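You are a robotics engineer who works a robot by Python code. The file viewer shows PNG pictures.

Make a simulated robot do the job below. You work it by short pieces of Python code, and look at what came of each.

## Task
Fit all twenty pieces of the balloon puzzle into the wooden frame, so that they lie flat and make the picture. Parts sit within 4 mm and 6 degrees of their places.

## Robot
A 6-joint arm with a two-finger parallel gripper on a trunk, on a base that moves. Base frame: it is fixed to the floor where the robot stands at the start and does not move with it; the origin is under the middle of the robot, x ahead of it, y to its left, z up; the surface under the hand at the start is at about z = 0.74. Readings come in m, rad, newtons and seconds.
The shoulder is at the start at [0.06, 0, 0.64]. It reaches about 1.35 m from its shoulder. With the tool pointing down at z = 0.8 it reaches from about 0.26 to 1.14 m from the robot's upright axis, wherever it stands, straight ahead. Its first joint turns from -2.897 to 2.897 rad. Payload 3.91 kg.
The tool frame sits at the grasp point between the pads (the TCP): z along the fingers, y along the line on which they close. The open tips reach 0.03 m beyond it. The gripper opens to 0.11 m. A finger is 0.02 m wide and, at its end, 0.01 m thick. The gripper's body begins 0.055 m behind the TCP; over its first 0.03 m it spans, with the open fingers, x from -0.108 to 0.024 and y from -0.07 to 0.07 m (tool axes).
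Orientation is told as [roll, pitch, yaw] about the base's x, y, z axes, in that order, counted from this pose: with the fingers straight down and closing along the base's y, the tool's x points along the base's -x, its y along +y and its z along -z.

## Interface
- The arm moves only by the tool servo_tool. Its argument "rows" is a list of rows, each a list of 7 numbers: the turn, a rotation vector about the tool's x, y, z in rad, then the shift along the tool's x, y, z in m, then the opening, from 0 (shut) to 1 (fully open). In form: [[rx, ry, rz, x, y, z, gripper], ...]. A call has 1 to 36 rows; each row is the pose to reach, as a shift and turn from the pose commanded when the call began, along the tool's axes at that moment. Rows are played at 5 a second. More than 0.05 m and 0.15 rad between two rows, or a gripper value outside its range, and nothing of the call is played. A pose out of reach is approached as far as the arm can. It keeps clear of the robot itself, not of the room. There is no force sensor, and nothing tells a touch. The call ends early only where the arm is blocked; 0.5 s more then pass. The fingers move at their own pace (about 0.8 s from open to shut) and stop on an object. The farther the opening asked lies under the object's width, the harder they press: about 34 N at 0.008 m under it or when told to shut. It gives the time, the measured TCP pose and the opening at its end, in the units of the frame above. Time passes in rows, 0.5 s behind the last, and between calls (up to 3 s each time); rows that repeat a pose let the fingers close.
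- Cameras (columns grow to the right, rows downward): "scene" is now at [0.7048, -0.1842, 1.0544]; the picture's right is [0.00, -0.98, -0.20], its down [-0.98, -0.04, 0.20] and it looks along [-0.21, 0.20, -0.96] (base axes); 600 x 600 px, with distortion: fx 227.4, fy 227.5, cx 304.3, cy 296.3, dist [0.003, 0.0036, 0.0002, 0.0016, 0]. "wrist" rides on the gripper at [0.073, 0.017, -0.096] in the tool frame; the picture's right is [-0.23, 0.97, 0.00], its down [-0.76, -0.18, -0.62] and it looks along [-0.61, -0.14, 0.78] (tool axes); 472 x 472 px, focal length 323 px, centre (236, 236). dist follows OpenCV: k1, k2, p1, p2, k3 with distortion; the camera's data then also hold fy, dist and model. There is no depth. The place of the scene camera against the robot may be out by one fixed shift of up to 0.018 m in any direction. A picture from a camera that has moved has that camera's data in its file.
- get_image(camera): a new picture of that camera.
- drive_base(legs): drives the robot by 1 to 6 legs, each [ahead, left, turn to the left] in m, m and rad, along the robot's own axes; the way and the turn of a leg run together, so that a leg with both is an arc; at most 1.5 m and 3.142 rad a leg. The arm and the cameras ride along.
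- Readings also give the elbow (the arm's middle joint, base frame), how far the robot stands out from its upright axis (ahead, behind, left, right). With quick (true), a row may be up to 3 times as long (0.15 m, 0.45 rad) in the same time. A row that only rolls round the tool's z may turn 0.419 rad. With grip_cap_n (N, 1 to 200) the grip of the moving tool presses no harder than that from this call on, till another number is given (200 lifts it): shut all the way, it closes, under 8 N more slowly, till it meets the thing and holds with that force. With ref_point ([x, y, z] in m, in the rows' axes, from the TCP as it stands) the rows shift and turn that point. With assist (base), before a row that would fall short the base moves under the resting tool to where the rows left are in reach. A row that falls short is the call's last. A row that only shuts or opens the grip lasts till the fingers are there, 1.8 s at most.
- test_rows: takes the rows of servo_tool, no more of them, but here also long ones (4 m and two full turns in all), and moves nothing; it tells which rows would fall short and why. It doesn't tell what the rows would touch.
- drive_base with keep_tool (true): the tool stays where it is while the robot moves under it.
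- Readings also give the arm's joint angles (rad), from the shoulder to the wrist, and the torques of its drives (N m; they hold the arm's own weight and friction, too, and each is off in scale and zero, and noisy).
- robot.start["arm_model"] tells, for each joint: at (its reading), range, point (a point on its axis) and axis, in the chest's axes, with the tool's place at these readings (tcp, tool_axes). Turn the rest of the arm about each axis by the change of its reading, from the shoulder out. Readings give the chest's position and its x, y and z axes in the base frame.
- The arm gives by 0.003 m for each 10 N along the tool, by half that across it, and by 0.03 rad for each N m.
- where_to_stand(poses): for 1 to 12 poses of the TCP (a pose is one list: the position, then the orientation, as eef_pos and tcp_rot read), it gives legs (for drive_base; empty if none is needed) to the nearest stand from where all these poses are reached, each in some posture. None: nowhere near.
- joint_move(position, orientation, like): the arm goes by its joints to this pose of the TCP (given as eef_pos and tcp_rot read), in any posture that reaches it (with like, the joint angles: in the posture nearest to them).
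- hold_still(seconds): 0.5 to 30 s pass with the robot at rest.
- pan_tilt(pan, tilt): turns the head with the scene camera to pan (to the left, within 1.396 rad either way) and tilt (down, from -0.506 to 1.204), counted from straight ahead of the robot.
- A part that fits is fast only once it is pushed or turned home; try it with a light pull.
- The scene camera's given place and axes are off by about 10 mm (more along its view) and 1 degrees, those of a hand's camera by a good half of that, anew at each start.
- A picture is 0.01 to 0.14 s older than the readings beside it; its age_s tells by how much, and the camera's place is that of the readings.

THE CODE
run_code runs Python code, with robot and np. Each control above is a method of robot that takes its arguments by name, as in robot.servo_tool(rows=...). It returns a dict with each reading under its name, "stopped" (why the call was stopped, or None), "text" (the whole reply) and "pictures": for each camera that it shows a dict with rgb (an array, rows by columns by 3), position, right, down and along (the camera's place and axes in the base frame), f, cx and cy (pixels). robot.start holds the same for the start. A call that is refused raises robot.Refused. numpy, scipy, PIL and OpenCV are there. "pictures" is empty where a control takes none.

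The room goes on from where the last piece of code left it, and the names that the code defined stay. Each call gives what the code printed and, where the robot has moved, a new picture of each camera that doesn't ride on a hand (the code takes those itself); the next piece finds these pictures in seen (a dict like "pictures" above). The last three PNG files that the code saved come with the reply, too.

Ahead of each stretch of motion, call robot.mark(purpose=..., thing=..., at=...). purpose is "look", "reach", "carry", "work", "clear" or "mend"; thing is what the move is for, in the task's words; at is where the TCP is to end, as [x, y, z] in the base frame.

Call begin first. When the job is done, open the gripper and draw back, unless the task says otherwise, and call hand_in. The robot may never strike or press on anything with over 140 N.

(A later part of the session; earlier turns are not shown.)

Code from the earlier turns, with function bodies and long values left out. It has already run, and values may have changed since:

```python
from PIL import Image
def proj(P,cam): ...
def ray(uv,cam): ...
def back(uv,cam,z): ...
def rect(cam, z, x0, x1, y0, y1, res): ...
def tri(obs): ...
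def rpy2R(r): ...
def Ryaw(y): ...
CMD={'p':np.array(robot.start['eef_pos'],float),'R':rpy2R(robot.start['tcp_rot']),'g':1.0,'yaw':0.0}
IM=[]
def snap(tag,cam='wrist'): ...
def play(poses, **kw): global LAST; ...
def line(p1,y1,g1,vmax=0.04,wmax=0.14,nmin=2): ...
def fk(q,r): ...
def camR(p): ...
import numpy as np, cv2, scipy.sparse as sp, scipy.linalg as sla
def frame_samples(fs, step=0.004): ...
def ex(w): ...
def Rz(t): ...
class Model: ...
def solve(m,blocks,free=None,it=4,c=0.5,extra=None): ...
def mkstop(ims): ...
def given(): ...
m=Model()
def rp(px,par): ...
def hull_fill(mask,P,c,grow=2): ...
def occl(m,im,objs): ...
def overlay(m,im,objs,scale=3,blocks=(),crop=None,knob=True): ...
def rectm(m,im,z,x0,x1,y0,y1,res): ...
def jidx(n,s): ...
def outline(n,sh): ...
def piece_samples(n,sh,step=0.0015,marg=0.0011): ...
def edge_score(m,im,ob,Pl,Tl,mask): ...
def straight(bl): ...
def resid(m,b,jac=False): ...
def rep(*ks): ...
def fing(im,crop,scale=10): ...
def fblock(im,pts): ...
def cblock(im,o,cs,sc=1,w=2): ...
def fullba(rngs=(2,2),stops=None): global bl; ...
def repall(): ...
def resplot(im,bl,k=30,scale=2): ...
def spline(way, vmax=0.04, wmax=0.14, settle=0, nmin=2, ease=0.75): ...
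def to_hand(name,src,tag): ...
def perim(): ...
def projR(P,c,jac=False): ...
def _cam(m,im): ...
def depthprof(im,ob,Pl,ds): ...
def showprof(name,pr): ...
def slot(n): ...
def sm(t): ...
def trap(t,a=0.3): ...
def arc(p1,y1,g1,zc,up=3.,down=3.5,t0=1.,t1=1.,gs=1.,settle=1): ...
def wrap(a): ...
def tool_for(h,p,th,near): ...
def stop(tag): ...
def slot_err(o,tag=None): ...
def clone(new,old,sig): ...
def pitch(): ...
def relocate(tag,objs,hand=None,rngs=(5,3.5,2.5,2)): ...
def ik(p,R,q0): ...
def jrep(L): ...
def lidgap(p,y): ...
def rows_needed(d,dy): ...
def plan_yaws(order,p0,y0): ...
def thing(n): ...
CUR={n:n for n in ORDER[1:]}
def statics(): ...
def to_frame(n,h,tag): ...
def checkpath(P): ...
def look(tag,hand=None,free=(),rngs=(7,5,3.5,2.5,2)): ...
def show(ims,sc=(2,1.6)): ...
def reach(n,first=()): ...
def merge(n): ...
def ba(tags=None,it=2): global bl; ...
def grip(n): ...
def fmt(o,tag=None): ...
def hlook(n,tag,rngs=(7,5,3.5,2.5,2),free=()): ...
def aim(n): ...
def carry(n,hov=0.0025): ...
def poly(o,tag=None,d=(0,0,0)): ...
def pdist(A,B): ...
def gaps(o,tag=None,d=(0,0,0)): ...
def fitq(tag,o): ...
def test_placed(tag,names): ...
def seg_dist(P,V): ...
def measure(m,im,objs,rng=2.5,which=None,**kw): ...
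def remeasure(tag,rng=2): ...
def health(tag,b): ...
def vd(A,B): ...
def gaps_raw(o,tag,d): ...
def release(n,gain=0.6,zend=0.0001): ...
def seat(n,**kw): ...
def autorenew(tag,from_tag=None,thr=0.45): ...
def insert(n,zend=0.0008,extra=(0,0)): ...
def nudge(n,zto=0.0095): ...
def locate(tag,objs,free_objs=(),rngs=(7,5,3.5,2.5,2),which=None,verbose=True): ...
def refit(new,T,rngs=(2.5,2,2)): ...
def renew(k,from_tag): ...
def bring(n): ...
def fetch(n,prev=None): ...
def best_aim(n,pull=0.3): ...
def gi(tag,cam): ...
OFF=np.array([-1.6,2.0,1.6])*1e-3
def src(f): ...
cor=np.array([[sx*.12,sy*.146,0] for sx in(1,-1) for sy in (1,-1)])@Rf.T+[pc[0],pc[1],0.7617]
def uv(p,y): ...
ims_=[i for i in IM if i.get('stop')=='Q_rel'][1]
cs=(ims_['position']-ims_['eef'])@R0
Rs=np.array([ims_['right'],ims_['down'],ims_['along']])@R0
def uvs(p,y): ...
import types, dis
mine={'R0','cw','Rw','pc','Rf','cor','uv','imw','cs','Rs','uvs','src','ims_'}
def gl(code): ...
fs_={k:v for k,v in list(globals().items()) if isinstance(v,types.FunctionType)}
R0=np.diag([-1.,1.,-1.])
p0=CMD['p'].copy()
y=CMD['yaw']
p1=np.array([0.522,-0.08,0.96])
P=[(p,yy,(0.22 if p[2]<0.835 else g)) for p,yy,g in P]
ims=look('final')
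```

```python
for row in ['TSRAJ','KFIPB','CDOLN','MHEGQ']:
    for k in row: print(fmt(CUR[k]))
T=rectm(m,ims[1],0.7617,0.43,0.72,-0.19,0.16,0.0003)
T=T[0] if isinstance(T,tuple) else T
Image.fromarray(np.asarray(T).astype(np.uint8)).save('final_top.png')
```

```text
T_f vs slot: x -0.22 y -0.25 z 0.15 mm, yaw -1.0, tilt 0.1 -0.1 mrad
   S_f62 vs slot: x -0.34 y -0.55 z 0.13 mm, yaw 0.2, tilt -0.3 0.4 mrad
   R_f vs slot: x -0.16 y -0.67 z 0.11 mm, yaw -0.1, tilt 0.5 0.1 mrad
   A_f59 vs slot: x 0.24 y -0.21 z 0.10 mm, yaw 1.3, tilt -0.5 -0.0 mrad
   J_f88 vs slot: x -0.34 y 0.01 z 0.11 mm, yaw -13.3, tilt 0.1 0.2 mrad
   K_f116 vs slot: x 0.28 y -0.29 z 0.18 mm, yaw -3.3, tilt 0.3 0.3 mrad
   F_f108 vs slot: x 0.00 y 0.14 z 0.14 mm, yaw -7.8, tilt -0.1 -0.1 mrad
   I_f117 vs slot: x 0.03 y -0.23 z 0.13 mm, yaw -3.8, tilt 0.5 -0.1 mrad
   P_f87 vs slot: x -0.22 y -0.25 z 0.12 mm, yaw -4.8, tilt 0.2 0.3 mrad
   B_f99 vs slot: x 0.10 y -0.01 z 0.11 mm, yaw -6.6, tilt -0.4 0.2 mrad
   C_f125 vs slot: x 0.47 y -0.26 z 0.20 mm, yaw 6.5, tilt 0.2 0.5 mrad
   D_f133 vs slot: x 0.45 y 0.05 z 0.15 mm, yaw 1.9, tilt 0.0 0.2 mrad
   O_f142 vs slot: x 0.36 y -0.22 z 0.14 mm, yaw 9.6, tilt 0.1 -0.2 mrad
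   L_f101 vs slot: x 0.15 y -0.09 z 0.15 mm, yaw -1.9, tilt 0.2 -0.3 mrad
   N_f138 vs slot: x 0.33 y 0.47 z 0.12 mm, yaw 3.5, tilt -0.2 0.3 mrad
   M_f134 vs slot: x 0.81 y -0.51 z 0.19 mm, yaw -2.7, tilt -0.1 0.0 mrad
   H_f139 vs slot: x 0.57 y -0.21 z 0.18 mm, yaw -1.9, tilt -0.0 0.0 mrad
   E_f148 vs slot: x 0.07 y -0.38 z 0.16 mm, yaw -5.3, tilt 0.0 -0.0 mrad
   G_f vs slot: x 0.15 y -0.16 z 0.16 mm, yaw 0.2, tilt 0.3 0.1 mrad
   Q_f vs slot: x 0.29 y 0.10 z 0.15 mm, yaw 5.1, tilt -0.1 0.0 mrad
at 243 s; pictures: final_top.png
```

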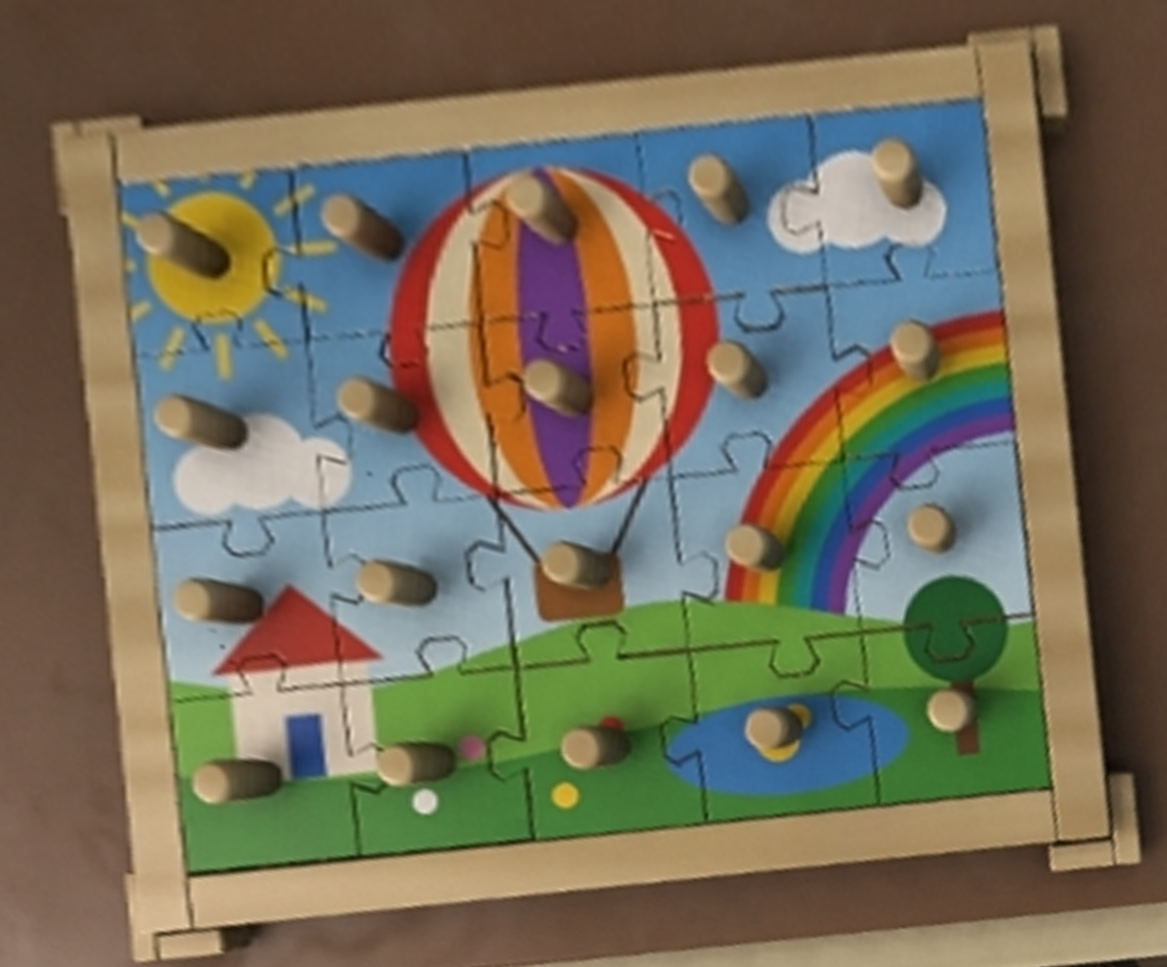

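Request:
hand_in()

```text
Handed in.
```

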